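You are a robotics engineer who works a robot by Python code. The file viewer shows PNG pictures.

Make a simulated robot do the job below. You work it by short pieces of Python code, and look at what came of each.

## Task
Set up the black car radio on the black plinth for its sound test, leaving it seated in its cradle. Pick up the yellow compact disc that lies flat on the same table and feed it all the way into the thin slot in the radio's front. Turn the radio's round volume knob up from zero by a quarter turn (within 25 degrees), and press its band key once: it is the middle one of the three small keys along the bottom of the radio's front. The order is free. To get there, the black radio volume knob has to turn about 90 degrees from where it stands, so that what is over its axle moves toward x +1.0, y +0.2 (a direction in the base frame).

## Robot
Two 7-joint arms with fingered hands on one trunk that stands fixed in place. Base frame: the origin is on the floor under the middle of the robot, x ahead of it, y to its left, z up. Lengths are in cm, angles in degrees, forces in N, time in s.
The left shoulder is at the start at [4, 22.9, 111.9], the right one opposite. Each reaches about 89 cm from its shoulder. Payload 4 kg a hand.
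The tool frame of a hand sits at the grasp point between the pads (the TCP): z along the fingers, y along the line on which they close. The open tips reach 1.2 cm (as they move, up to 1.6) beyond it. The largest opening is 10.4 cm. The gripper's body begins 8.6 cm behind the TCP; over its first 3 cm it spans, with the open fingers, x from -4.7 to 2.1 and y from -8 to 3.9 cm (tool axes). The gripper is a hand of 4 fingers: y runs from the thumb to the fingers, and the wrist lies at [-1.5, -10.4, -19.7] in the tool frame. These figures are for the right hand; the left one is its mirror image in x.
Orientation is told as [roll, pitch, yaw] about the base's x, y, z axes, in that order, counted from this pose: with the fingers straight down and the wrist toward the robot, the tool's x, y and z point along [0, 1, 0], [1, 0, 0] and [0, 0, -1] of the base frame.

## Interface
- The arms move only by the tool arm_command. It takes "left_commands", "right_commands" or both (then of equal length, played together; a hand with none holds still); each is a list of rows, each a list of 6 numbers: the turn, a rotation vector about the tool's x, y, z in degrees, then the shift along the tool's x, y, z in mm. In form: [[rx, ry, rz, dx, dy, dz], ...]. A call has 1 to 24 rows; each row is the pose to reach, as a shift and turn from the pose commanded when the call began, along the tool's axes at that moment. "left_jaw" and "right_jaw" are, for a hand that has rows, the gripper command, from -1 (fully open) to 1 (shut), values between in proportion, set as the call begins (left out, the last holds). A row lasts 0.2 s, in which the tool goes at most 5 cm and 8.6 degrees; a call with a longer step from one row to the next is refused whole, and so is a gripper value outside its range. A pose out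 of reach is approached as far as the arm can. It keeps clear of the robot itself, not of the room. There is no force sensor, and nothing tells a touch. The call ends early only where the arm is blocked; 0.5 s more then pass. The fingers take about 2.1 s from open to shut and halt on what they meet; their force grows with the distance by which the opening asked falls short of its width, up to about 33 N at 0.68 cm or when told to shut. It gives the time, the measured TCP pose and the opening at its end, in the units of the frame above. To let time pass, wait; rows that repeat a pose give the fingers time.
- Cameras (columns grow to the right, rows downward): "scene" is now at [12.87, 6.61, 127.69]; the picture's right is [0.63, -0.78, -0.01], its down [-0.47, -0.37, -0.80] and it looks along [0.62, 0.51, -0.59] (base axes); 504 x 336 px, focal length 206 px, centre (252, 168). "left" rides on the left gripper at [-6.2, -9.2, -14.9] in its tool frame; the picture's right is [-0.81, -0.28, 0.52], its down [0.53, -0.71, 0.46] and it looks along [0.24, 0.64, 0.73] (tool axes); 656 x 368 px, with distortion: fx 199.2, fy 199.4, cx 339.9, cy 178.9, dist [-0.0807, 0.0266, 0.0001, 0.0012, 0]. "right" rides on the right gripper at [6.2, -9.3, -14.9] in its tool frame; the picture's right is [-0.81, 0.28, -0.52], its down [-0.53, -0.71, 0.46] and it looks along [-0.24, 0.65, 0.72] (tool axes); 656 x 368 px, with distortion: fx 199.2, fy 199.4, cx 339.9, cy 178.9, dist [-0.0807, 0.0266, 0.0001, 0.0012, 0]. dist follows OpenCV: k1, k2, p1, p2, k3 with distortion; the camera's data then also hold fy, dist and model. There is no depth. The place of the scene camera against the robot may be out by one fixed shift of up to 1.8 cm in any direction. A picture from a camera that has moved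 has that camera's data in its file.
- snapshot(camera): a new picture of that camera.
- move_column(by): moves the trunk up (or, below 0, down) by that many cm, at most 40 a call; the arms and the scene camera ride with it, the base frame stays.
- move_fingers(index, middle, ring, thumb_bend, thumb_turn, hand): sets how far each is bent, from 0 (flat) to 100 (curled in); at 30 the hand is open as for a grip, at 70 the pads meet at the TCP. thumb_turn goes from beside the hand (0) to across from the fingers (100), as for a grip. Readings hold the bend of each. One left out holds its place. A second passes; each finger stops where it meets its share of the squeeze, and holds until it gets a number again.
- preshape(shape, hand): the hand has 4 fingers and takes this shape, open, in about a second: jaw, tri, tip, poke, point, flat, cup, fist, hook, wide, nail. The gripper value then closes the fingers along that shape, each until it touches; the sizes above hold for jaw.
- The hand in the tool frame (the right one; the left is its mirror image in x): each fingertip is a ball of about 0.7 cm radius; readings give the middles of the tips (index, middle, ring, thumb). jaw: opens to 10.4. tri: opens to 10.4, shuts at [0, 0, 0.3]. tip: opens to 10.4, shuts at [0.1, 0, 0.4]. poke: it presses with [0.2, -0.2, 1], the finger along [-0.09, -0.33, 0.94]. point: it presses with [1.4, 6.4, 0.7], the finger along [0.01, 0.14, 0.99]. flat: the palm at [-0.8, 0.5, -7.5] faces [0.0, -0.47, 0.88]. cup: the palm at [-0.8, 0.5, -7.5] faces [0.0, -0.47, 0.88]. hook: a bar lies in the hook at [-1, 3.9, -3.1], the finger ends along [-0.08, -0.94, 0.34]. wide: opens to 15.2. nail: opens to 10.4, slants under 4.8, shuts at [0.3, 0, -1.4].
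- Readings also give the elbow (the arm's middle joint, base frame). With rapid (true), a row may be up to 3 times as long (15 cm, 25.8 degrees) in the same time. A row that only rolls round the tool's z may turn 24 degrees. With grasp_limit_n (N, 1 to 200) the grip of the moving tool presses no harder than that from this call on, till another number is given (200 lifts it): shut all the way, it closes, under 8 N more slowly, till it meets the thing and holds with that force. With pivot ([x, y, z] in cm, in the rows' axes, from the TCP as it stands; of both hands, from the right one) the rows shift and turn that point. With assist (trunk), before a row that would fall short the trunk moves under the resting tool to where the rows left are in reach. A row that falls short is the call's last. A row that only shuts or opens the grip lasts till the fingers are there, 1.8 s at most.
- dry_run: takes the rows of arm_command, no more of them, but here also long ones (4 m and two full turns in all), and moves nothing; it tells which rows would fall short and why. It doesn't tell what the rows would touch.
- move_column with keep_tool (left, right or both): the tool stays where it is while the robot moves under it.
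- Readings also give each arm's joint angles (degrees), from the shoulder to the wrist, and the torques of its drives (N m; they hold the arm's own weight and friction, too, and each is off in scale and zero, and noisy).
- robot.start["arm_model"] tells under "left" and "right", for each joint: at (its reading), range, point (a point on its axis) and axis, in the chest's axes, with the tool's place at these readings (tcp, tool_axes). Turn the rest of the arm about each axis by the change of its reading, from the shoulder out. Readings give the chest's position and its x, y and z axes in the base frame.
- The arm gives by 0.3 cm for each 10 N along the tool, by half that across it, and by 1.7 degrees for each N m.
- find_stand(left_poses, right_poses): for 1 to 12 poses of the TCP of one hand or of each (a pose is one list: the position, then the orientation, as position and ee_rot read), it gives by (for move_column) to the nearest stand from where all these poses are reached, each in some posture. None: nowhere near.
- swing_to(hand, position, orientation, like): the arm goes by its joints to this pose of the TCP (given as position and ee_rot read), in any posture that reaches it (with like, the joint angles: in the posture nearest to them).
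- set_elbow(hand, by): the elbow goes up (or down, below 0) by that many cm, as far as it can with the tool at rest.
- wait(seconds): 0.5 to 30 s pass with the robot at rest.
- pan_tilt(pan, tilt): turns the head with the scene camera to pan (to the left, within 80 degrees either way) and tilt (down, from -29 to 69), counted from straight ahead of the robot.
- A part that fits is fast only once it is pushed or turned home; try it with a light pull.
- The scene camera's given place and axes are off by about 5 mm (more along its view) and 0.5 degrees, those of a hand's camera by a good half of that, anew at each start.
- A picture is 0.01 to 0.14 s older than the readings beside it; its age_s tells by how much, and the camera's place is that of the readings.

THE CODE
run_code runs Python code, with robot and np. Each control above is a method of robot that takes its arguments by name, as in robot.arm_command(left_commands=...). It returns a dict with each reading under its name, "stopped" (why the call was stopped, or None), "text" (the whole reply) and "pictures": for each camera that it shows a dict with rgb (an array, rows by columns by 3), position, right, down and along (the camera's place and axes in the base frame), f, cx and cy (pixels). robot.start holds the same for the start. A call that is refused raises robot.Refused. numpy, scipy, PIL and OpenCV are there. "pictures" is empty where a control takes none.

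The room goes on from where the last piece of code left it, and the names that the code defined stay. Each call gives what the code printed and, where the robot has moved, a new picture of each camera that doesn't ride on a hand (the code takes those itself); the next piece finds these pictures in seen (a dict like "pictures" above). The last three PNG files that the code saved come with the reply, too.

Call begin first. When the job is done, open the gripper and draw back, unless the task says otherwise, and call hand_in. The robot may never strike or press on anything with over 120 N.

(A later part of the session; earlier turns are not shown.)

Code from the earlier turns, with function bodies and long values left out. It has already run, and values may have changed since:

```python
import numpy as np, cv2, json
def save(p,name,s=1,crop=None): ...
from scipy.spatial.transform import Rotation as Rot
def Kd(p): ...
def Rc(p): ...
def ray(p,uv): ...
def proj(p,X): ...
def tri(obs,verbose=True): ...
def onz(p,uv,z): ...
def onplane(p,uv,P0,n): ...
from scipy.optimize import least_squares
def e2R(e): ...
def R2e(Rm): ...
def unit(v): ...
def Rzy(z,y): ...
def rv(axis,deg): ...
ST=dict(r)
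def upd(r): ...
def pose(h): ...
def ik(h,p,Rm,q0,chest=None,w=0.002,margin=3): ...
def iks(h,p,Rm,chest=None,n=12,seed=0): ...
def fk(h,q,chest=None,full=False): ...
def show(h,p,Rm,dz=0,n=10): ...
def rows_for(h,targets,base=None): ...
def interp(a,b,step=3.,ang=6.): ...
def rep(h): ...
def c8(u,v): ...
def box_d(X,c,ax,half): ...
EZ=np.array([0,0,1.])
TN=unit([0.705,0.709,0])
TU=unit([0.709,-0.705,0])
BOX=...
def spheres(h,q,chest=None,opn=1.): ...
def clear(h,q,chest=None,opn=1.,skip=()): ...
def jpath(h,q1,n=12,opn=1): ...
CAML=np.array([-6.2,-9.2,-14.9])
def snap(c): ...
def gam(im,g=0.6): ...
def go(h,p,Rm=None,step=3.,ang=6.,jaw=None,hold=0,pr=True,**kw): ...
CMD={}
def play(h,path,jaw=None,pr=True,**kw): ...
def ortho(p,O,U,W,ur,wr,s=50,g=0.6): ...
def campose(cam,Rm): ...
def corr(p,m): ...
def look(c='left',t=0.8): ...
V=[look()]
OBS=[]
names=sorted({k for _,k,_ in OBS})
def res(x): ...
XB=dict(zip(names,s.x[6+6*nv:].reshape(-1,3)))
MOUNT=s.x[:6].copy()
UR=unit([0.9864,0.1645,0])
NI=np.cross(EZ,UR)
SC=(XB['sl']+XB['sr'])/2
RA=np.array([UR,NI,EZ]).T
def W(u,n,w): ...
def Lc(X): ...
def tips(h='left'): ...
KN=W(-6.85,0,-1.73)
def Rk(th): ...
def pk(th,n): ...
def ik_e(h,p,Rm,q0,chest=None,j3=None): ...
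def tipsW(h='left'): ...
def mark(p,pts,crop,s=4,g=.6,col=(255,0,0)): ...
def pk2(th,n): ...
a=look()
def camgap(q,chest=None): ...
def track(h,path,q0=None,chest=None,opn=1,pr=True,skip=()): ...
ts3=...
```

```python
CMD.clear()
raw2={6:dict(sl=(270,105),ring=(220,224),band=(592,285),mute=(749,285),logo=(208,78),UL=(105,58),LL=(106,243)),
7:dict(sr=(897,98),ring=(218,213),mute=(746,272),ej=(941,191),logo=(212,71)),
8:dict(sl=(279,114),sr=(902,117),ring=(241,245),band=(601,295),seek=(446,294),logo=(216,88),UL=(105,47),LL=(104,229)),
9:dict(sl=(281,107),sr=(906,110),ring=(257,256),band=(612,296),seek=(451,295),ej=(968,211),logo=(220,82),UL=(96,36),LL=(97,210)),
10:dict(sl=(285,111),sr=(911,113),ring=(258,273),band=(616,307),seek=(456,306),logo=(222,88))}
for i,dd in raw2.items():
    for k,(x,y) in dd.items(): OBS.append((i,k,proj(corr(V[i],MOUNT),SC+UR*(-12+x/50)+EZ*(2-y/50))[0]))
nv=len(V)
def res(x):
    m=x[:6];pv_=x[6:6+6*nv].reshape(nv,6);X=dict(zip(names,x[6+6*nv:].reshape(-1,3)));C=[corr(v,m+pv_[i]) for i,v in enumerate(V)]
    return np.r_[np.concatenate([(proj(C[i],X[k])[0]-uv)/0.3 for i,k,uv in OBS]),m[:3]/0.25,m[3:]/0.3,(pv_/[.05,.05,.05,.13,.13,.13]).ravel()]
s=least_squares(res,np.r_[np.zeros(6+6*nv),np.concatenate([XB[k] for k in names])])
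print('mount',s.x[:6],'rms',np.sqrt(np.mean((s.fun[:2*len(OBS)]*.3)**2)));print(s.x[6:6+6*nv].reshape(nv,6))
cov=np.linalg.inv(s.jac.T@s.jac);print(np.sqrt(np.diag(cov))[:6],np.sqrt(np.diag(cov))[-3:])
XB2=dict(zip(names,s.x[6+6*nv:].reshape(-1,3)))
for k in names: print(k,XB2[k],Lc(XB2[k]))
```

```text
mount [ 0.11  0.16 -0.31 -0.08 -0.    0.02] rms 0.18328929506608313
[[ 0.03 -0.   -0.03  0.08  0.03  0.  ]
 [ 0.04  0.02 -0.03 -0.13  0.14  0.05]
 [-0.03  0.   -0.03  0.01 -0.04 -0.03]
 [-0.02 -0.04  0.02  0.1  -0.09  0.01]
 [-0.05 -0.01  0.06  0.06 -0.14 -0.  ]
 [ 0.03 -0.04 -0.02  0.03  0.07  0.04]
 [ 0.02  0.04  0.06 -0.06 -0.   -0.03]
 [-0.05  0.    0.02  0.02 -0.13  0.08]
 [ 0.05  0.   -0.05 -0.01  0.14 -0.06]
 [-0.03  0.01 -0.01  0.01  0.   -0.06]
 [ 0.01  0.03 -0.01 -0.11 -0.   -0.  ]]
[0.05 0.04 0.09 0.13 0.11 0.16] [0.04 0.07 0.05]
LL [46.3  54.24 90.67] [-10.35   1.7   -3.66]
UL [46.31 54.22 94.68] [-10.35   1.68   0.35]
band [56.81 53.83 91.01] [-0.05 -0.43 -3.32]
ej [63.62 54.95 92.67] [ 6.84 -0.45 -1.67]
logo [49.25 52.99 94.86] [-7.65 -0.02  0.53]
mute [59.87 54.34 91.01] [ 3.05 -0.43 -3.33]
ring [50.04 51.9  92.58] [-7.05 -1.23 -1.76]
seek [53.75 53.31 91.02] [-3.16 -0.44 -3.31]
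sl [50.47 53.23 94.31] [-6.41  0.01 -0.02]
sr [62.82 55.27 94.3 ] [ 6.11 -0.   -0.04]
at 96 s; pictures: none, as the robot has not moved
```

```python
XB=XB2;MOUNT=s.x[:6].copy();SC=(XB['sl']+XB['sr'])/2;RADP=np.array([XB[k] for k in names]);KN=W(-6.9,0,-1.73)
VC=[corr(v,MOUNT+s.x[6+6*i:12+6*i]) for i,v in enumerate(V)]
def play(h,path,jaw=None,pr=True,**kw):
    while path:
        seg,path=path[:24],path[24:]
        base=CMD.get(h) or pose(h)
        a={h+'_commands':[[float(x) for x in row] for row in rows_for(h,seg,base)]}
        if jaw is not None: a[h+'_jaw']=jaw
        r=upd(robot.arm_command(**a,**kw))
        CMD[h]=seg[-1]
        extra=[l for l in r['text'].split('\n') if not l.startswith(('clock','left_','right_','trunk','chest','head'))]
        if extra: print('TEXT',extra)
        if r['stopped'] or extra:
            print('STOPPED',r['stopped']); CMD.pop(h); break
    if h in CMD:
        p,Rm=pose(h); dp=p-CMD[h][0]; da=np.degrees(Rot.from_matrix(Rm@CMD[h][1].T).as_rotvec())
        if pr or np.linalg.norm(dp)>.5 or np.linalg.norm(da)>1: print('err(u,n,w)',dp@RA,da)
    if pr: rep(h)
    return r
Rb=rv(EZ,-22)@Rk(160)
go('left',W(2,-12,2),Rb)
r=upd(robot.preshape(shape='poke',hand='left'));print(tips())
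tipl=tips()[0].copy()
def pb(n): return W(0.08,n,-3.28)-Rb@tipl,Rb   # n of ball centre
track('left',[pb(-4),pb(-1)],opn=.3,skip=('f','th','f1'))
```

```text
TEXT ["left joints allow a turn about the tool's z of: [140.0, -150.0]"]
STOPPED None
left [60.68, 42.86, 96.33] [90.5, 19.8, -12.3] w 3.59 q [18.2, 13.1, -7.2, 103.2, -43.5, -65.1, -55.2] elb [17.58, 30.32, 88.7] stop None
[[-0.19  0.55  0.38]
 [ 0.93 -0.31 -4.26]
 [ 2.44 -0.75 -5.11]
 [-0.97  0.05 -3.84]]
[57. 50. 91.] [  8.  19.  -0. 104. -39. -56. -51.] 0.01 (5.5, 'cam', 'plinth') cg 8.8
[56. 53. 91.] [  7.  22.   2. 103. -35. -54. -51.] 0.0 (2.9, 'cam', 'plinth') cg 8.9
at 100 s; pictures: scene
```

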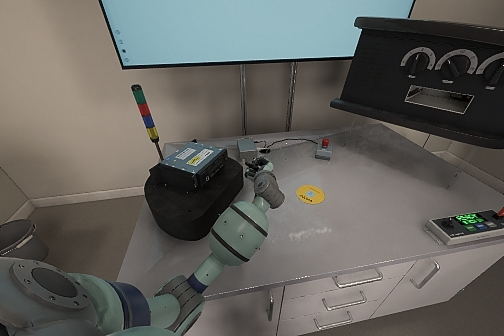

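```python
def play(h,path,jaw=None,pr=True,**kw):
    while path:
        seg,path=path[:24],path[24:]
        base=CMD.get(h) or pose(h)
        a={h+'_commands':[[float(x) for x in row] for row in rows_for(h,seg,base)]}
        if jaw is not None: a[h+'_jaw']=jaw
        r=upd(robot.arm_command(**a,**kw))
        CMD[h]=seg[-1]
        extra=[l for l in r['text'].split('\n') if l and not l.startswith(('clock','left_','right_','trunk','chest','head')) and 'joints allow' not in l]
        if r['stopped'] or extra:
            print('STOPPED',r['stopped'],extra); CMD.pop(h); break
    if h in CMD:
        p,Rm=pose(h); dp=p-CMD[h][0]; da=np.degrees(Rot.from_matrix(Rm@CMD[h][1].T).as_rotvec())
        if pr or np.linalg.norm(dp)>.5 or np.linalg.norm(da)>1: print('err(u,n,w)',dp@RA,da)
    if pr: rep(h)
    return r
upd(robot.wait(seconds=1));print(tips(),ST['left_bend']);tipl=tips()[0].copy()
Rb=rv(EZ,-20)@Rk(152)
go('left',*pb(-3.5))
a=look();print(Lc(tipsW()))
save(mark(corr(a,MOUNT),np.vstack([RADP,tipsW()[:1]]),(320,150,520,310),s=6),'l.png')
```

```text
[[-0.2  -0.09  0.34]
 [ 0.93 -0.43 -4.76]
 [ 2.56 -0.77 -5.52]
 [-0.59 -0.26 -4.11]] [71.0, 93.0, 95.0, 100.0, 100.0]
err(u,n,w) [ 0.02 -0.07  0.02] [-0.14 -0.28  0.08]
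left [57.44, 50.38, 91.18] [89.9, 27.7, -10.5] w 0.02 q [12.2, 19.7, -1.7, 100.8, -36.5, -62.7, -57.5] elb [13.72, 34.5, 88.8] stop None
[[ 0.12 -3.62 -3.22]
 [-1.31 -8.43 -2.05]
 [-1.24 -9.36 -0.45]
 [-1.71 -7.69 -3.48]]
at 103 s; pictures: scene, l.png
```

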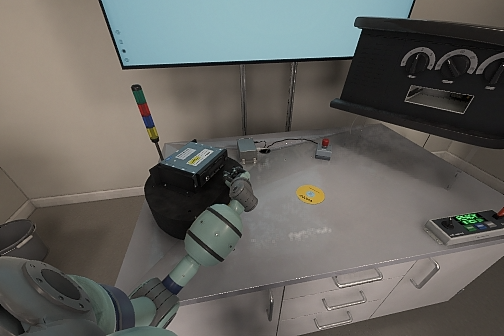

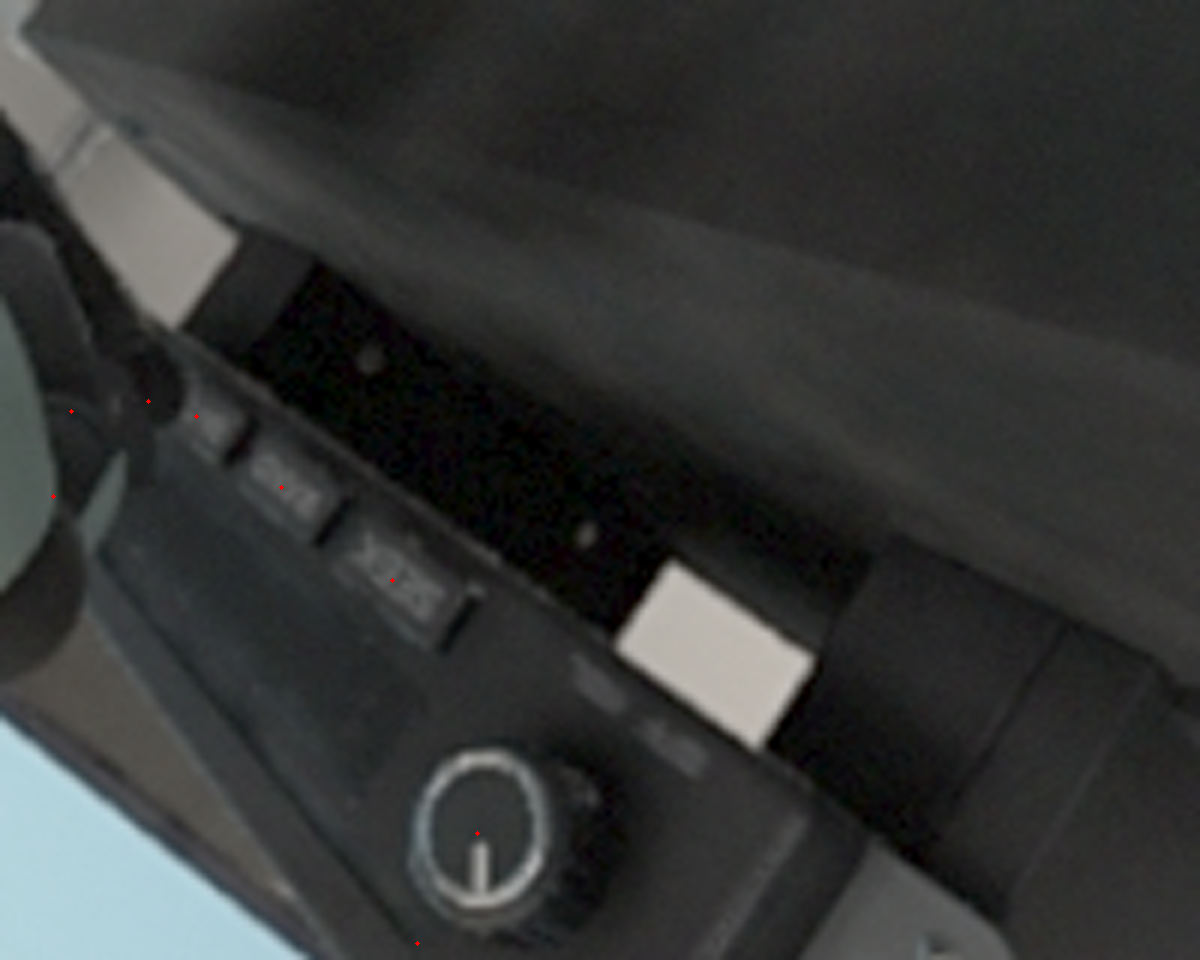

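```python
ims=[];KP=[]
def step_b(n):
    go('left',*pb(n),step=0.5,pr=False);a=look(t=0.5);KP.append(a)
    print(n,Lc(tipsW())[0],tips()[0],ST['left_bend'],ST['left_joint torques'])
    return ortho(corr(a,MOUNT),SC-0.43*NI,UR,EZ,(-5,3),(-4.6,-1.9),s=100,g=.5)
for n in(-1.6,-1.15,-0.95,-0.78): ims.append(step_b(n))
save(np.vstack(ims),'o1.png')
```

```text
-1.6 [ 0.02 -1.63 -3.18] [-0.2  -0.09  0.34] [71.0, 93.0, 95.0, 100.0, 100.0] [12.8, 5.97, 3.38, 7.45, -0.64, 0.48, 0.07]
-1.15 [ 0.25 -1.15 -3.1 ] [-0.2  -0.09  0.34] [71.0, 93.0, 95.0, 100.0, 100.0] [12.33, 6.77, 3.35, 7.42, -0.61, 0.52, 0.06]
-0.95 [ 0.12 -1.08 -3.13] [-0.2  -0.09  0.34] [71.0, 93.0, 95.0, 100.0, 100.0] [12.45, 6.87, 3.46, 7.28, -0.65, 0.48, 0.06]
-0.78 [ 0.26 -1.   -3.08] [-0.26 -0.03  0.32] [71.0, 93.0, 95.0, 100.0, 100.0] [12.41, 6.63, 3.98, 7.19, -0.71, 0.38, 0.06]
at 108 s; pictures: scene, o1.png
```

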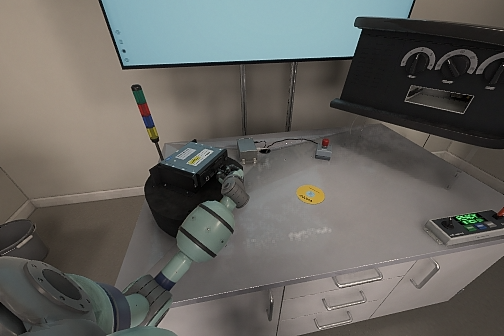

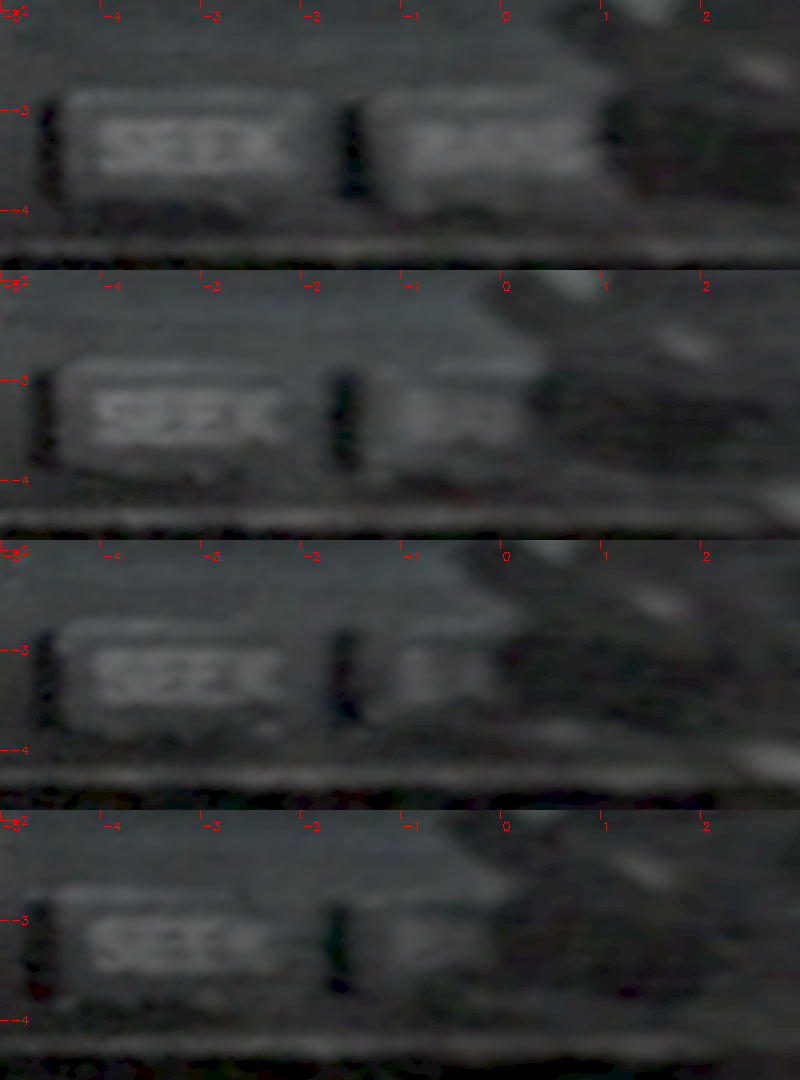

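```python
ims=ims[:1]
def pb(n): return W(0.03,n,-3.33)-Rb@tipl,Rb
for n in(-0.6,-0.42,-0.25): ims.append(step_b(n))
save(np.vstack(ims),'o1.png')
```

```text
-0.6 [ 0.15 -0.81 -3.38] [-0.31  0.08  0.29] [71.0, 93.0, 95.0, 100.0, 100.0] [12.69, 7.94, 4.46, 6.87, -0.82, 0.27, 0.06]
-0.42 [ 0.14 -0.88 -3.21] [-0.17  0.03  0.21] [71.0, 93.0, 95.0, 100.0, 100.0] [12.42, 8.29, 4.66, 6.67, -0.96, 0.09, 0.08]
-0.25 [ 0.18 -0.65 -3.23] [-0.23  0.08  0.23] [71.0, 93.0, 95.0, 100.0, 100.0] [11.84, 7.7, 5.09, 6.74, -1.09, -0.01, 0.03]
at 111 s; pictures: scene, o1.png
```

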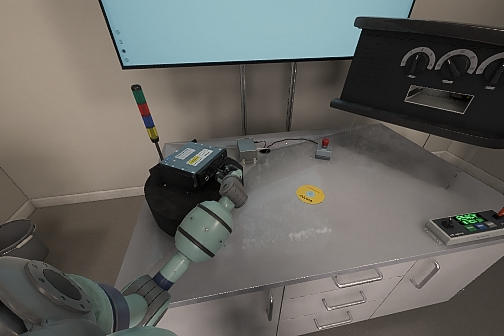

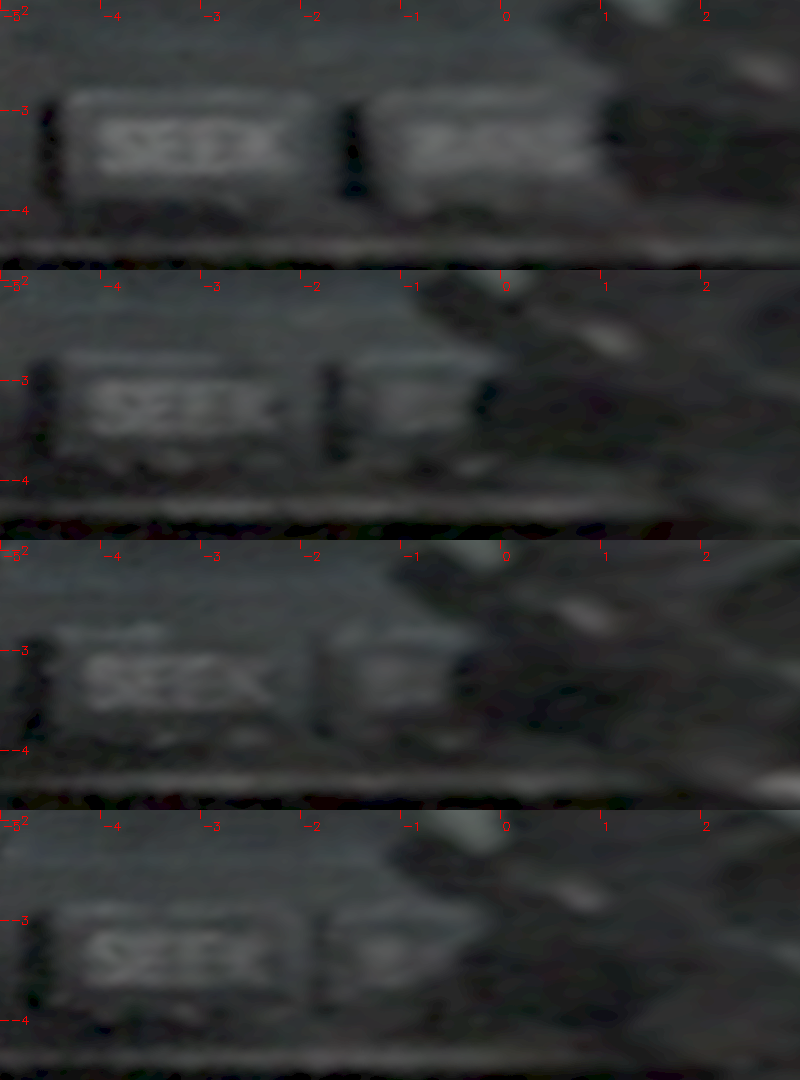

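```python
ims=ims[2:]
ims.append(step_b(-0.05))
go('left',*pb(-4),step=1.0,pr=False);a=look()
ims.append(ortho(corr(a,MOUNT),SC-0.43*NI,UR,EZ,(-5,3),(-4.6,-1.9),s=100,g=.5))
save(np.vstack(ims),'o1.png')
save(mark(corr(a,MOUNT),np.vstack([RADP,tipsW()[:1]]),(320,150,520,310),s=6),'l.png')
```

```text
-0.05 [ 0.12 -0.14 -3.04] [-0.13 -0.14  0.37] [71.0, 93.0, 95.0, 100.0, 100.0] [11.95, 8.63, 5.09, 6.76, -1.05, 0.03, 0.02]
at 114 s; pictures: scene, o1.png, l.png
```

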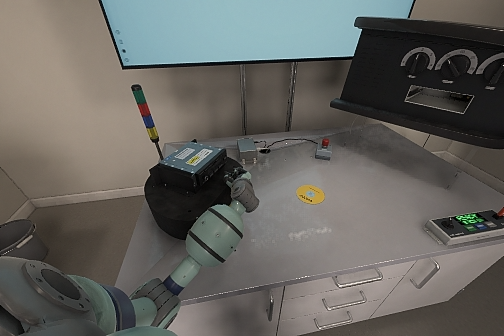

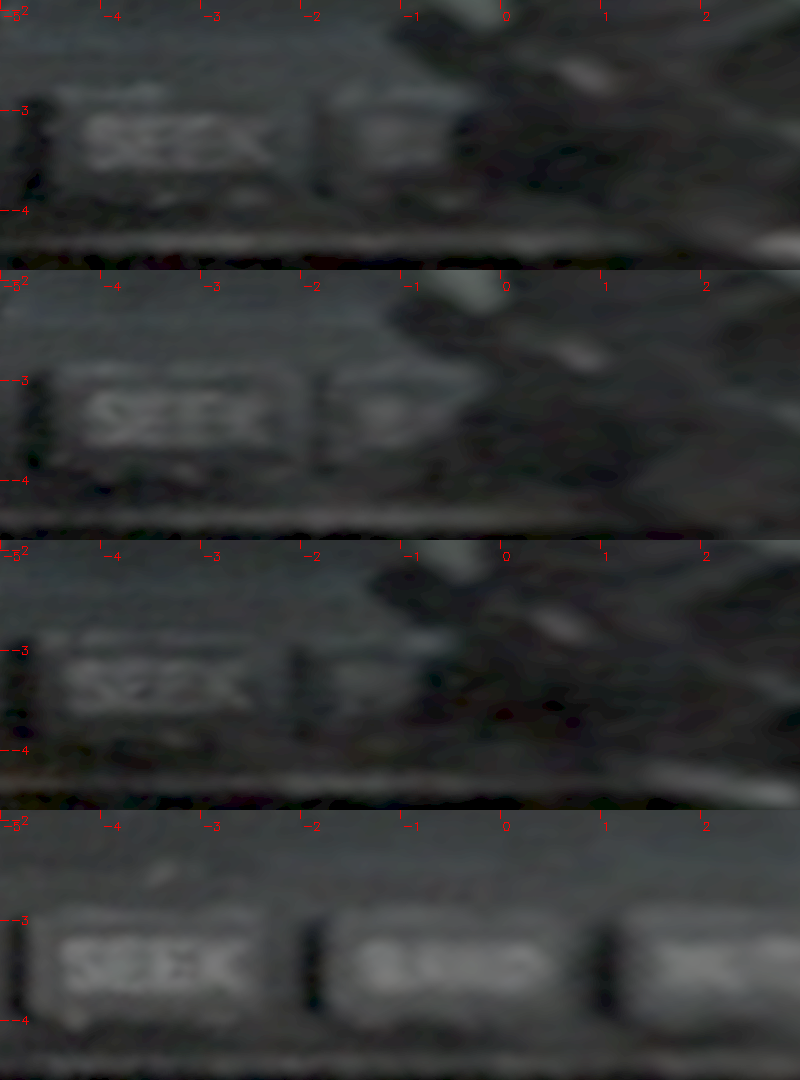

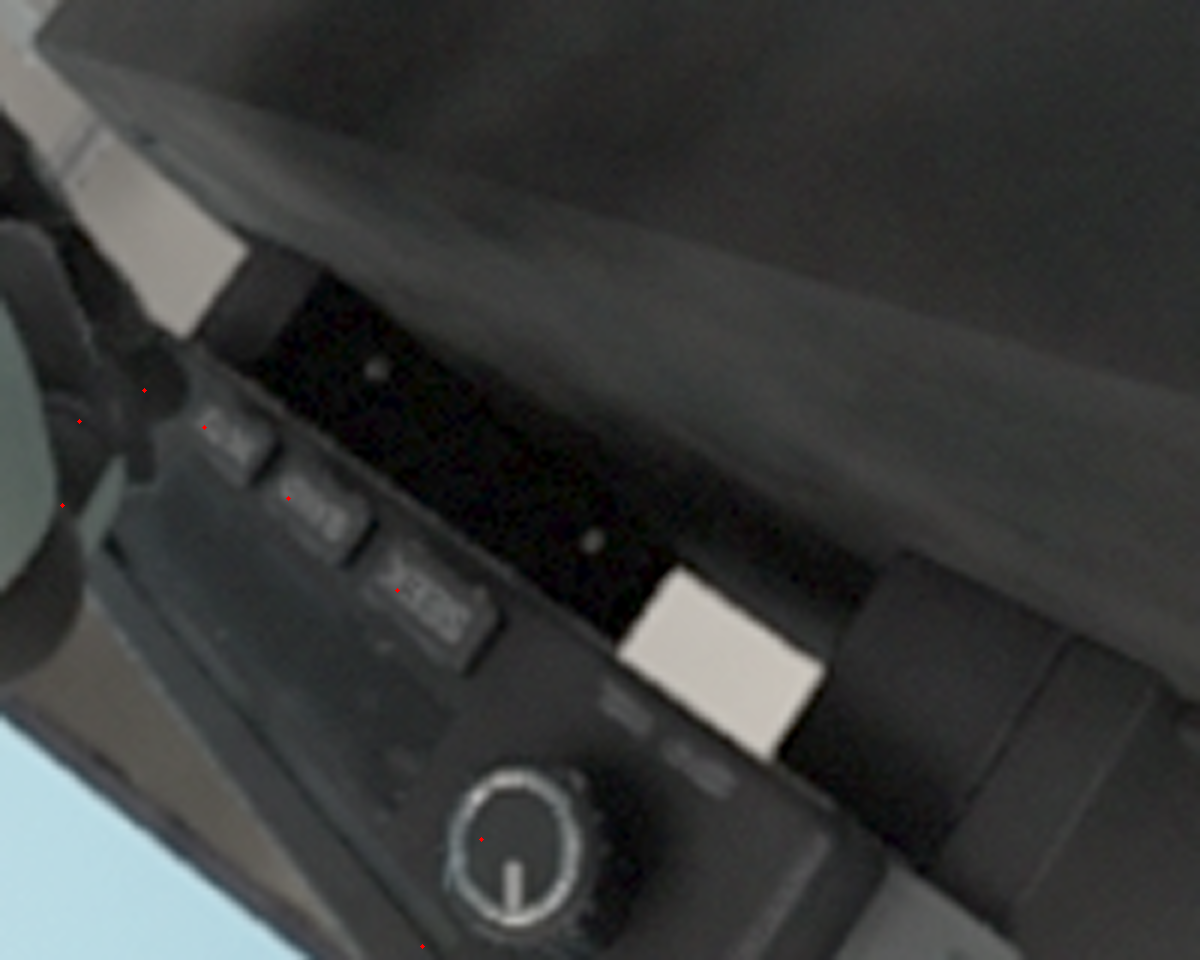

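```python
go('left',W(2,-12,5),Rb,pr=False)
ts4=[(W(2,-3,9),rv(EZ,-15)@Rk(180)),(W(3,-2,9),rv(EZ,10)@Rk(180)),(W(3,2,13),rv(UR,-30)@rv(EZ,-10)@Rk(180)),(W(0,16,14),rv(UR,-65)@rv(EZ,-10)@Rk(180))]
cur=CMD['left'];q=None
for t in ts4:
    q=track('left',interp(cur,t,10,30),q,opn=0);cur=t
```

```text
[ 59.  52. 103.] [ 19.  17.   3. 105. -46. -57. -42.] 0.02 (6.8, 'f', 'radio') cg 8.9
[ 60.  53. 103.] [ 35.  12.  -2.  82. -70. -74. -27.] 0.03 (6.4, 'f', 'radio') cg 8.7
[ 60.  55. 105.] [ 34.  14.   6.  96. -48. -73. -38.] 0.02 (8.2, 'f', 'radio') cg 8.4
[ 59.  57. 107.] [ 36.  17.  15. 103. -24. -76. -47.] 0.01 (10.3, 'f', 'radio') cg 7.9
[ 57.  63. 108.] [ 42.  22.  28.  98.  -8. -84. -51.] 0.01 (10.7, 'fore0', 'plinth') cg 7.1
[ 54.  70. 108.] [ 52.  30.  39.  84.   3. -90. -53.] 0.01 (11.5, 'f', 'radio') cg 6.4
at 116 s; pictures: scene
```

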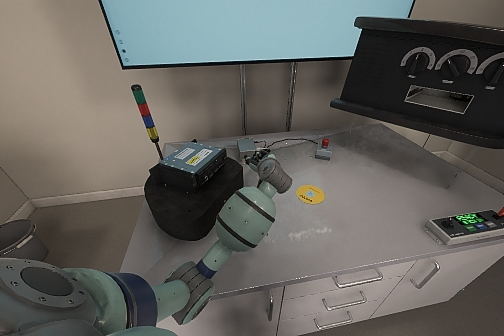

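```python
V2=[a]
for t in ts4:
    go('left',*t,pr=False);V2.append(look())
save(np.vstack([ortho(corr(v,MOUNT),SC+.4*NI,UR,EZ,(-12,12),(-5,2)) for v in V2[:4]]),'o1.png')
save(np.vstack([gam(v['rgb']) for v in V2[3:]]),'l.png',2)
```

```text
at 125 s; pictures: scene, o1.png, l.png
```

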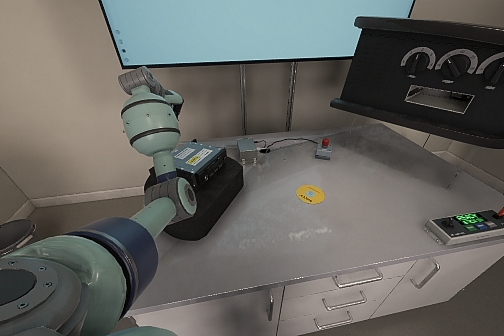

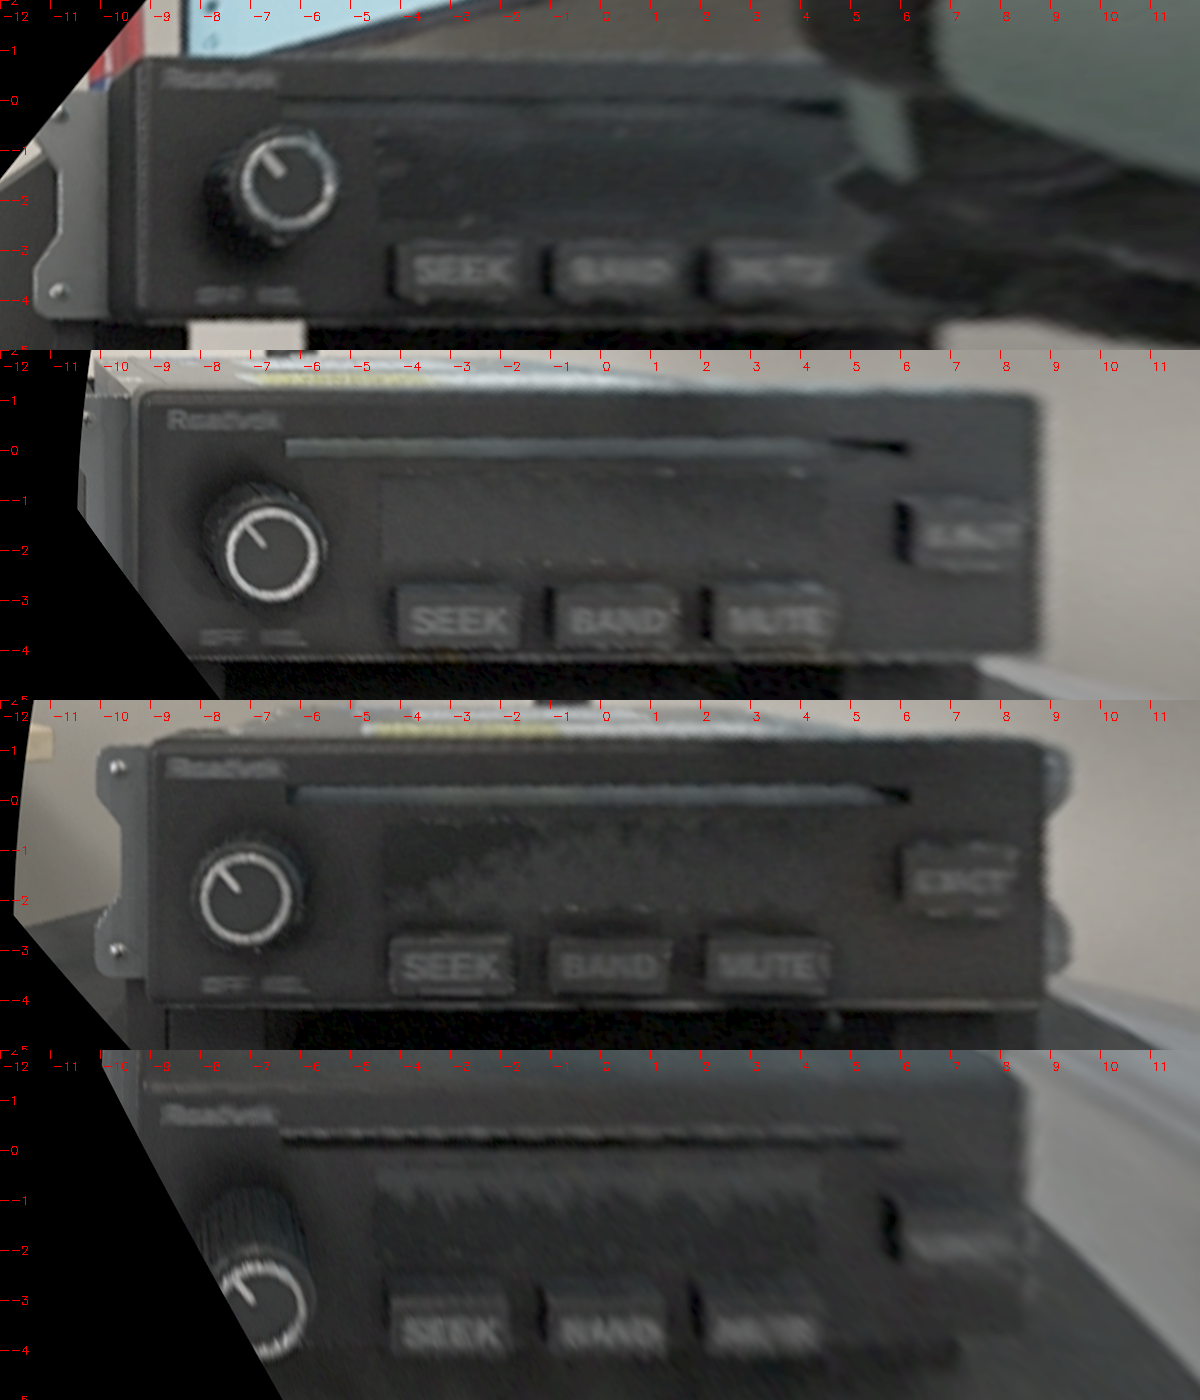

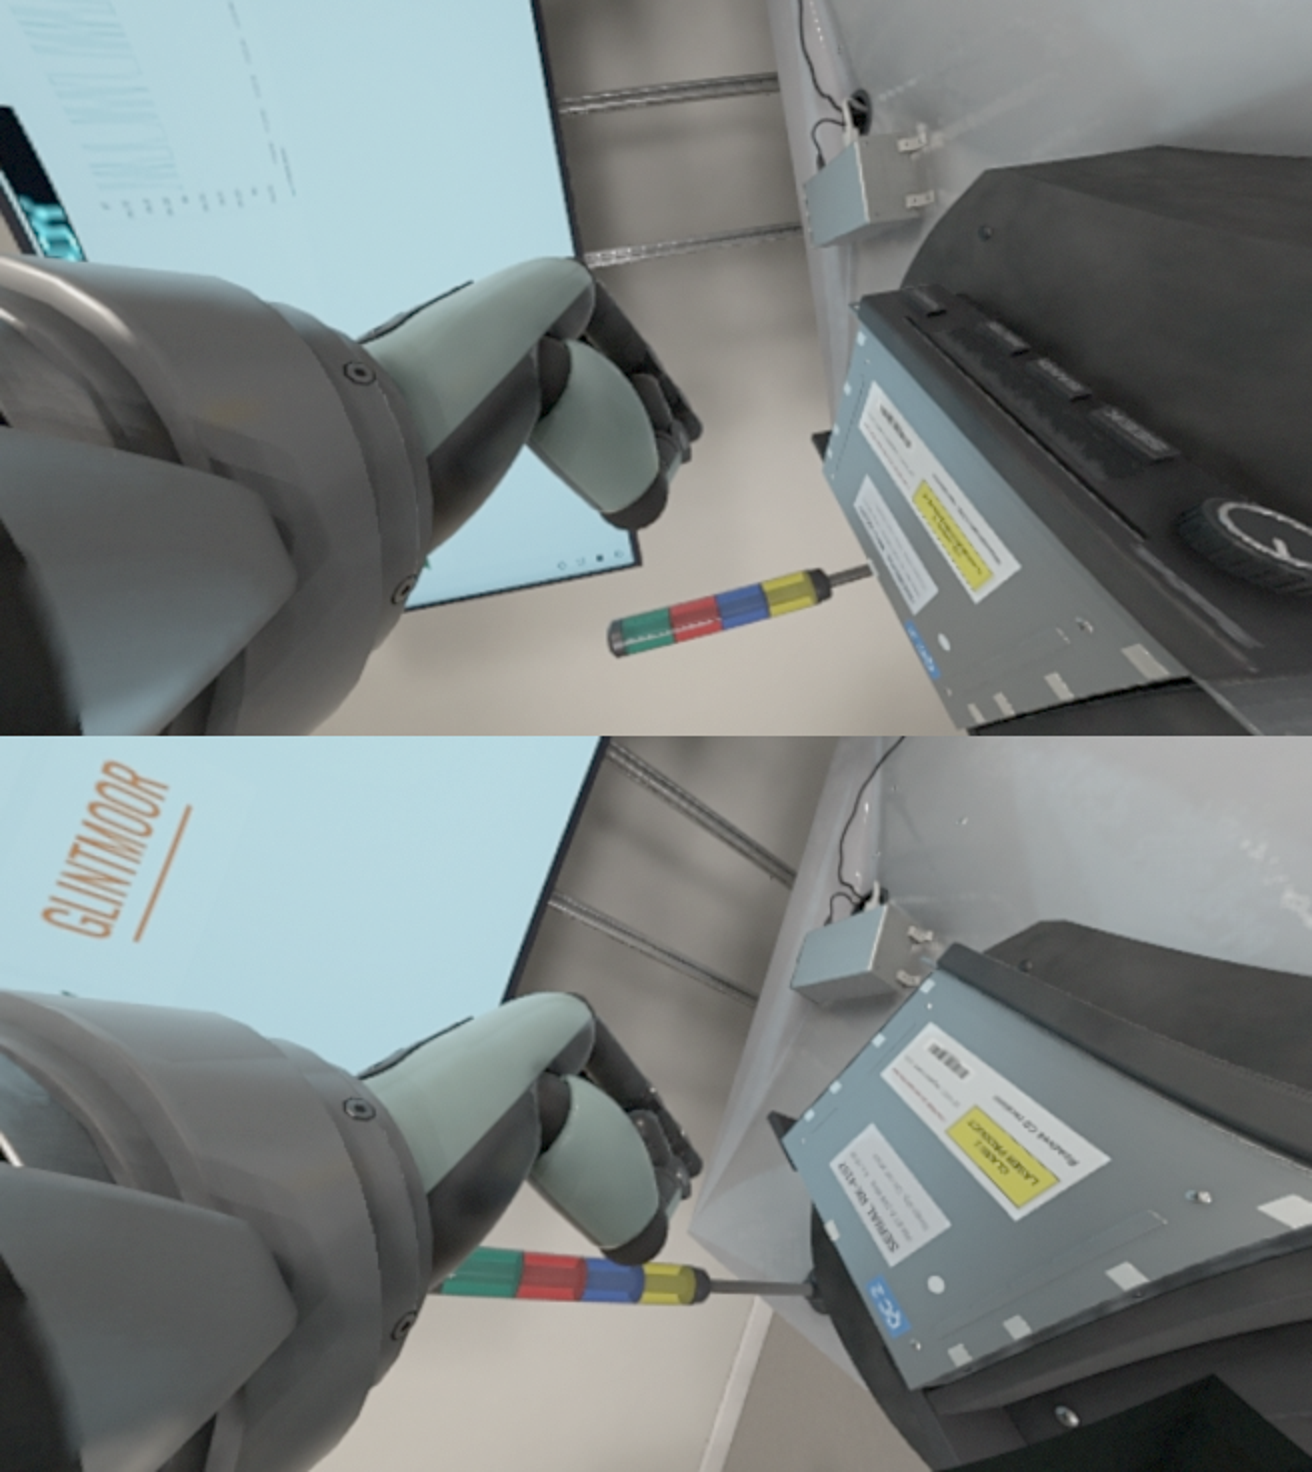

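```python
raw3={0:dict(ring=(288,181),band=(620,270),seek=(463,270),mute=(780,270),logo=(220,79),LL=(58,291)),
1:dict(sl=(285,98),sr=(910,97),ring=(272,203),band=(618,272),seek=(460,272),mute=(778,273),logo=(224,70)),
2:dict(sl=(288,95),sr=(912,95),ring=(245,198),band=(609,267),seek=(451,266),mute=(767,266),ej=(960,182),logo=(226,69),UL=(118,67),LL=(118,250)),
3:dict(sl=(280,88),sr=(903,89),band=(611,283),seek=(451,283),mute=(767,283),logo=(218,66))}
OB2=[(i,k,proj(corr(V2[i],MOUNT),SC+.4*NI+UR*(-12+x/50)+EZ*(2-y/50))[0]) for i,dd in raw3.items() for k,(x,y) in dd.items()]
def fit_radio(Vs,OB,XB):
    n=len(Vs)
    def T(x,X): return SC+RA@x[:3]+Rot.from_rotvec(RA@np.radians(x[3:6])).as_matrix()@(X-SC)
    def res(x):
        pv_=x[6:].reshape(n,6);C=[corr(v,MOUNT+pv_[i]) for i,v in enumerate(Vs)]
        return np.r_[np.concatenate([(proj(C[i],T(x,XB[k]))[0]-uv)/0.3 for i,k,uv in OB]),(pv_/[.05,.05,.05,.13,.13,.13]).ravel(),x[3:5]/1.]
    s=least_squares(res,np.zeros(6+6*n));print('shift unw',s.x[:3],'rot',s.x[3:6],'rms',np.sqrt(np.mean((s.fun[:2*len(OB)]*.3)**2)))
    return s.x
xr=fit_radio(V2[:4],OB2,XB)
t5=(W(-2,30,16),rv(UR,-80)@rv(EZ,-10)@Rk(180))
track('left',interp(CMD['left'],t5,8,30),opn=0)
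print(tri([(corr(V2[3],MOUNT),(830/2,583/2)),(corr(V2[4],MOUNT),(708/2,(1285-736)/2))]))
```

```text
shift unw [-0.06  0.48  0.03] rot [-0.15 -0.05  0.06] rms 0.20779751231497903
[ 52.  77. 109.] [ 61.  39.  43.  66.   5. -89. -57.] 0.01 (13.3, 'f', 'radio') cg 6.2
[ 50.  84. 110.] [ 79.  53.  38.  33.   5. -80. -61.] 0.07 (17.6, 'f', 'radio') cg 7.0
X [55.15 88.63 93.4 ] res px [[-0.2, -0.2], [0.2, 0.3]]
[55.15 88.63 93.4 ]
at 125 s; pictures: none, as the robot has not moved
```

```python
BOX['tower']=(np.array([55.2,88.6,100]),np.eye(3),np.array([2.5,2.5,20]))
t5=(W(-8,18,12),rv(UR,-60)@rv(EZ,-10)@Rk(180))
t6=(W(-10,20,9),rv(NI,-15)@rv(UR,-60)@Rk(190))
cur=CMD['left'];q=None
for t in (t5,t6):
    q=track('left',interp(cur,t,8,30),q,opn=0);cur=t
go('left',*t5);b=look()
save(gam(b['rgb']),'l.png',2)
save(np.hstack([ortho(corr(v,MOUNT),SC+EZ*.7,UR,NI,(-15,12),(-2,24),s=28,g=.5) for v in(V2[4],b)]),'o1.png')
```

```text
[ 50.  70. 107.] [ 47.  29.  44.  93.   3. -93. -57.] 0.01 (10.5, 'f', 'radio') cg 5.8
[ 46.  71. 106.] [ 41.  28.  49. 100.   6. -95. -61.] 0.0 (9.4, 'f', 'radio') cg 5.3
[ 43.  72. 103.] [ 37.  20.  58. 106.   2. -83. -54.] 0.01 (6.8, 'th', 'radio') cg 7.0
err(u,n,w) [-0.17 -0.15  0.05] [-0.36 -0.18  0.01]
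left [45.65, 70.51, 106.36] [30.0, -8.8, 4.5] w 0.02 q [40.9, 27.9, 48.9, 100.0, 6.0, -95.7, -60.2] elb [24.75, 40.83, 98.71] stop None
at 127 s; pictures: scene, l.png, o1.png
```

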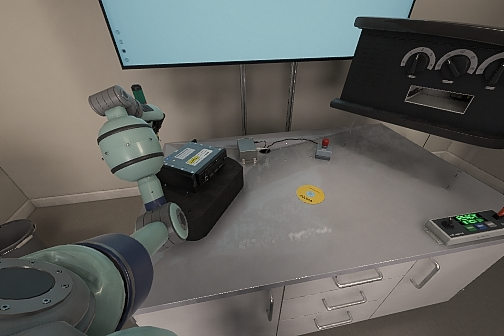

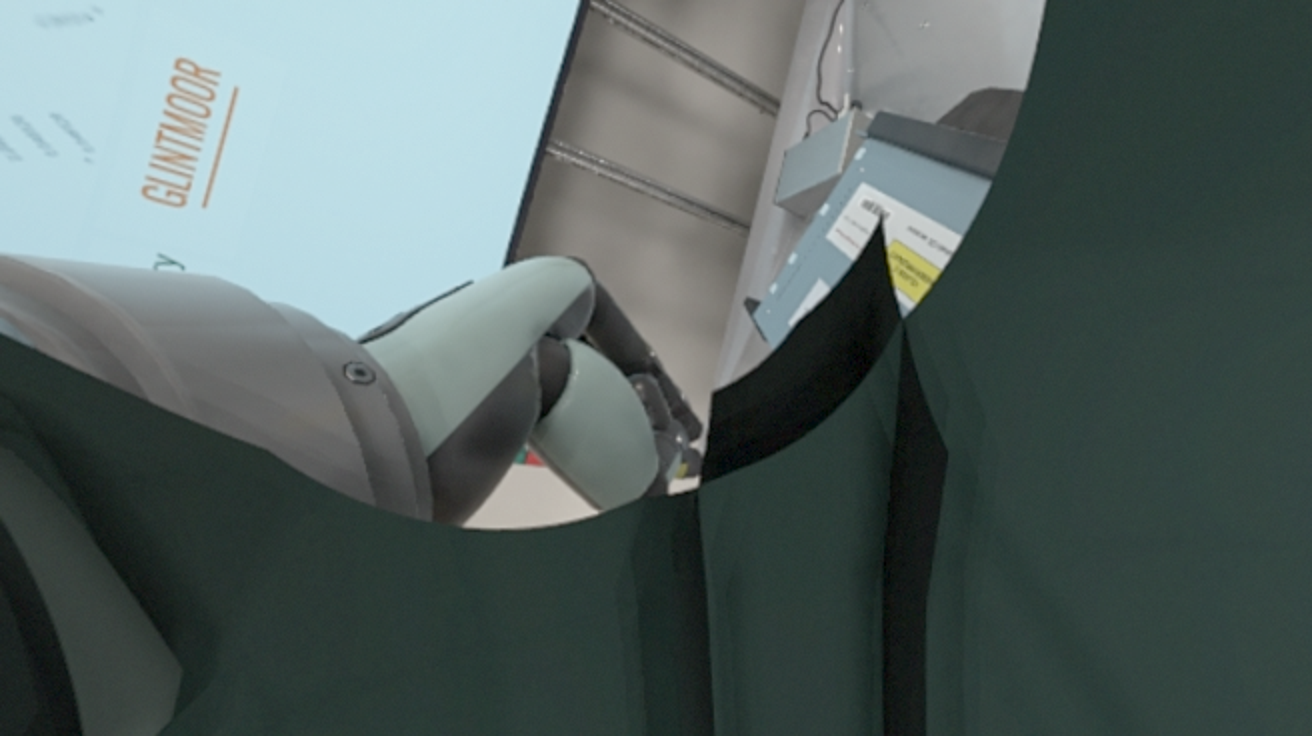

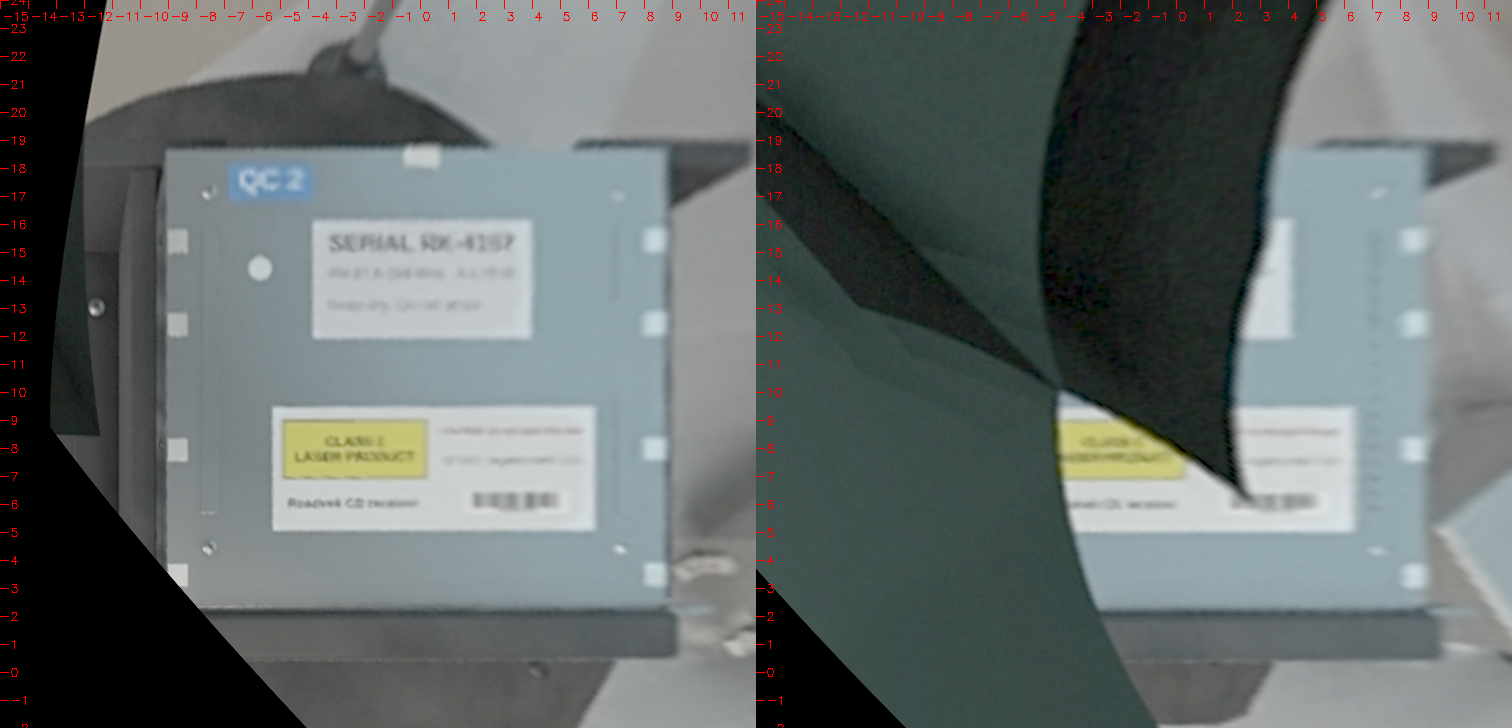

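```python
SC0=SC.copy();sh=RA@xr[:3];SC=SC+sh;XB={k:v+sh for k,v in XB.items()};RADP=np.array([XB[k] for k in names])
go('left',W(0,0,16),rv(UR,-45)@rv(EZ,-20)@Rk(180),pr=False)
go('left',[62,28,100],e2R([0,-15,0]))
E0=np.array([8.5,48.6,75.4])
for dz in(-12,-22):
  ch=np.array(ST['chest position'])+[0,0,dz]
  for sE in(52,62,72):
    for yaw in(0,15,30):
        zt=np.array([np.cos(np.radians(yaw)),np.sin(np.radians(yaw)),0])
        c=E0+TU*sE+TN*2; p=c-4*zt; Rm=Rzy(zt,-EZ)
        out=[]
        for j3 in(20,-20,-60):
            q,e=ik_e('left',p,Rm,np.array([30,0,j3,90,-40,-60,-130.]),ch,j3)
            if e<.3: out.append((q.round(0).tolist(),fk('left',q,ch,True)[2][3].round(0).tolist(),clear('left',q,ch,.3,('f','th','f1','palm2','th0'))[0],camgap(q,ch)))
        print(dz,sE,yaw,p.round(0));[print('    ',o) for o in out]
```

```text
err(u,n,w) [ 0.11 -0.1   0.17] [-0.19  0.1  -0.05]
left [62.12, 27.92, 100.17] [-0.2, -14.9, 0.0] w 0.02 q [32.4, 12.5, 1.8, 112.3, 12.4, -91.9, 3.3] elb [24.55, 30.47, 93.33] stop None
-12 52 0 [43. 13. 75.]
     ([-25.0, -8.0, -20.0, 136.0, -24.0, -60.0, -171.0], [-8.0, 17.0, 76.0], 6.3, 9.2)
     ([-25.0, -8.0, -20.0, 137.0, -25.0, -61.0, -171.0], [-8.0, 17.0, 76.0], 6.5, 9.2)
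     ([10.0, 36.0, -60.0, 137.0, -23.0, -87.0, -115.0], [11.0, 41.0, 79.0], -0.7, 7.4)
-12 52 15 [43. 12. 75.]
     ([-27.0, -22.0, -23.0, 130.0, -47.0, -57.0, -161.0], [-8.0, 9.0, 79.0], 8.3, 9.2)
     ([-27.0, -22.0, -24.0, 130.0, -48.0, -57.0, -160.0], [-8.0, 9.0, 79.0], 8.5, 9.2)
     ([11.0, 22.0, -60.0, 130.0, -32.0, -100.0, -112.0], [12.0, 34.0, 76.0], 2.5, 6.1)
-12 52 30 [43. 11. 75.]
     ([-19.0, -22.0, -30.0, 120.0, -65.0, -69.0, -137.0], [-4.0, 9.0, 77.0], 9.4, 8.9)
     ([-19.0, -22.0, -30.0, 120.0, -66.0, -70.0, -137.0], [-3.0, 9.0, 77.0], 9.6, 8.9)
     ([14.0, 12.0, -60.0, 120.0, -39.0, -111.0, -107.0], [14.0, 27.0, 75.0], 5.4, 4.5)
-12 62 0 [50.  6. 75.]
     ([-13.0, -20.0, -22.0, 121.0, -33.0, -60.0, -171.0], [-1.0, 10.0, 76.0], 6.4, 9.2)
     ([-13.0, -19.0, -22.0, 122.0, -33.0, -61.0, -171.0], [-0.0, 11.0, 76.0], 6.5, 9.2)
     ([20.0, 21.0, -60.0, 122.0, -19.0, -87.0, -119.0], [17.0, 33.0, 77.0], -0.4, 7.6)
-12 62 15 [50.  5. 75.]
     ([-10.0, -22.0, -28.0, 113.0, -53.0, -65.0, -149.0], [2.0, 9.0, 77.0], 8.3, 9.1)
     ([-9.0, -22.0, -29.0, 113.0, -53.0, -66.0, -148.0], [2.0, 9.0, 77.0], 8.5, 9.1)
     ([21.0, 10.0, -60.0, 113.0, -29.0, -98.0, -113.0], [18.0, 26.0, 76.0], 3.5, 6.3)
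-12 62 30 [50.  4. 75.]
     ([0.0, -22.0, -34.0, 101.0, -63.0, -80.0, -127.0], [7.0, 8.0, 77.0], 9.4, 8.1)
     ([0.0, -22.0, -34.0, 101.0, -63.0, -81.0, -127.0], [7.0, 8.0, 77.0], 9.6, 8.1)
     ([24.0, 0.0, -60.0, 101.0, -34.0, -107.0, -104.0], [20.0, 20.0, 77.0], 6.2, 4.6)
-12 72 0 [57. -1. 75.]
     ([2.0, -22.0, -25.0, 103.0, -37.0, -62.0, -161.0], [8.0, 9.0, 77.0], 6.2, 9.2)
     ([2.0, -22.0, -25.0, 103.0, -38.0, -62.0, -160.0], [8.0, 9.0, 77.0], 6.4, 9.2)
     ([29.0, 8.0, -60.0, 103.0, -17.0, -83.0, -119.0], [22.0, 25.0, 79.0], 1.5, 7.9)
-12 72 15 [57. -2. 75.]
     ([9.0, -22.0, -32.0, 92.0, -51.0, -72.0, -135.0], [12.0, 8.0, 77.0], 8.3, 8.8)
     ([9.0, -22.0, -33.0, 92.0, -52.0, -73.0, -135.0], [12.0, 8.0, 78.0], 8.4, 8.8)
     ([31.0, -2.0, -60.0, 92.0, -26.0, -93.0, -110.0], [23.0, 19.0, 79.0], 5.3, 6.6)
-12 72 30 [58. -3. 75.]
     ([22.0, -22.0, -40.0, 77.0, -52.0, -88.0, -113.0], [18.0, 8.0, 80.0], 9.6, 6.8)
     ([36.0, -11.0, -60.0, 76.0, -29.0, -100.0, -98.0], [25.0, 14.0, 82.0], 8.8, 4.9)
-22 52 0 [43. 13. 75.]
-22 52 15 [43. 12. 75.]
     ([-16.0, -22.0, -32.0, 141.0, -51.0, -79.0, -167.0], [-2.0, 8.0, 67.0], 8.4, 9.2)
     ([16.0, 14.0, -54.0, 141.0, -32.0, -114.0, -129.0], [15.0, 29.0, 66.0], 3.5, 6.7)
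-22 52 30 [43. 11. 75.]
     ([-8.0, -22.0, -37.0, 130.0, -65.0, -89.0, -149.0], [2.0, 8.0, 67.0], 9.4, 8.8)
     ([-8.0, -22.0, -37.0, 130.0, -66.0, -89.0, -148.0], [2.0, 8.0, 67.0], 9.6, 8.7)
     ([11.0, -2.0, -49.0, 130.0, -51.0, -114.0, -133.0], [13.0, 19.0, 65.0], 9.7, 6.8)
-22 62 0 [50.  6. 75.]
     ([-1.0, -17.0, -29.0, 131.0, -33.0, -83.0, -171.0], [6.0, 11.0, 65.0], 6.3, 9.2)
     ([-1.0, -17.0, -29.0, 131.0, -33.0, -83.0, -171.0], [6.0, 11.0, 65.0], 6.4, 9.2)
     ([33.0, 20.0, -60.0, 131.0, -9.0, -104.0, -121.0], [24.0, 32.0, 71.0], -4.9, 6.7)
-22 62 15 [50.  5. 75.]
     ([1.0, -22.0, -34.0, 122.0, -51.0, -85.0, -156.0], [7.0, 8.0, 67.0], 8.2, 9.1)
     ([1.0, -22.0, -35.0, 122.0, -51.0, -85.0, -155.0], [7.0, 8.0, 67.0], 8.4, 9.1)
     ([32.0, 8.0, -60.0, 122.0, -22.0, -114.0, -118.0], [24.0, 25.0, 70.0], 0.1, 5.7)
-22 62 30 [50.  4. 75.]
     ([10.0, -22.0, -39.0, 110.0, -60.0, -97.0, -137.0], [12.0, 8.0, 68.0], 9.4, 7.9)
     ([10.0, -22.0, -39.0, 110.0, -60.0, -97.0, -137.0], [12.0, 8.0, 68.0], 9.6, 7.9)
     ([25.0, -8.0, -51.0, 110.0, -43.0, -114.0, -123.0], [20.0, 16.0, 68.0], 9.0, 5.9)
-22 72 0 [57. -1. 75.]
     ([11.0, -22.0, -29.0, 112.0, -35.0, -80.0, -163.0], [13.0, 9.0, 68.0], 6.2, 9.2)
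     ([11.0, -22.0, -30.0, 111.0, -36.0, -80.0, -163.0], [13.0, 9.0, 68.0], 6.4, 9.2)
     ([40.0, 8.0, -60.0, 111.0, -8.0, -98.0, -121.0], [28.0, 25.0, 73.0], -2.9, 7.2)
-22 72 15 [57. -2. 75.]
     ([18.0, -22.0, -36.0, 101.0, -46.0, -89.0, -142.0], [16.0, 8.0, 69.0], 8.2, 8.6)
     ([19.0, -22.0, -37.0, 101.0, -46.0, -89.0, -141.0], [16.0, 8.0, 69.0], 8.4, 8.6)
     ([41.0, -2.0, -60.0, 100.0, -18.0, -106.0, -114.0], [28.0, 19.0, 73.0], 1.4, 5.9)
-22 72 30 [58. -3. 75.]
     ([30.0, -22.0, -43.0, 86.0, -47.0, -102.0, -121.0], [22.0, 8.0, 72.0], 9.6, 6.5)
     ([45.0, -11.0, -60.0, 85.0, -22.0, -113.0, -104.0], [29.0, 14.0, 76.0], 4.5, 4.3)
at 131 s; pictures: scene
```

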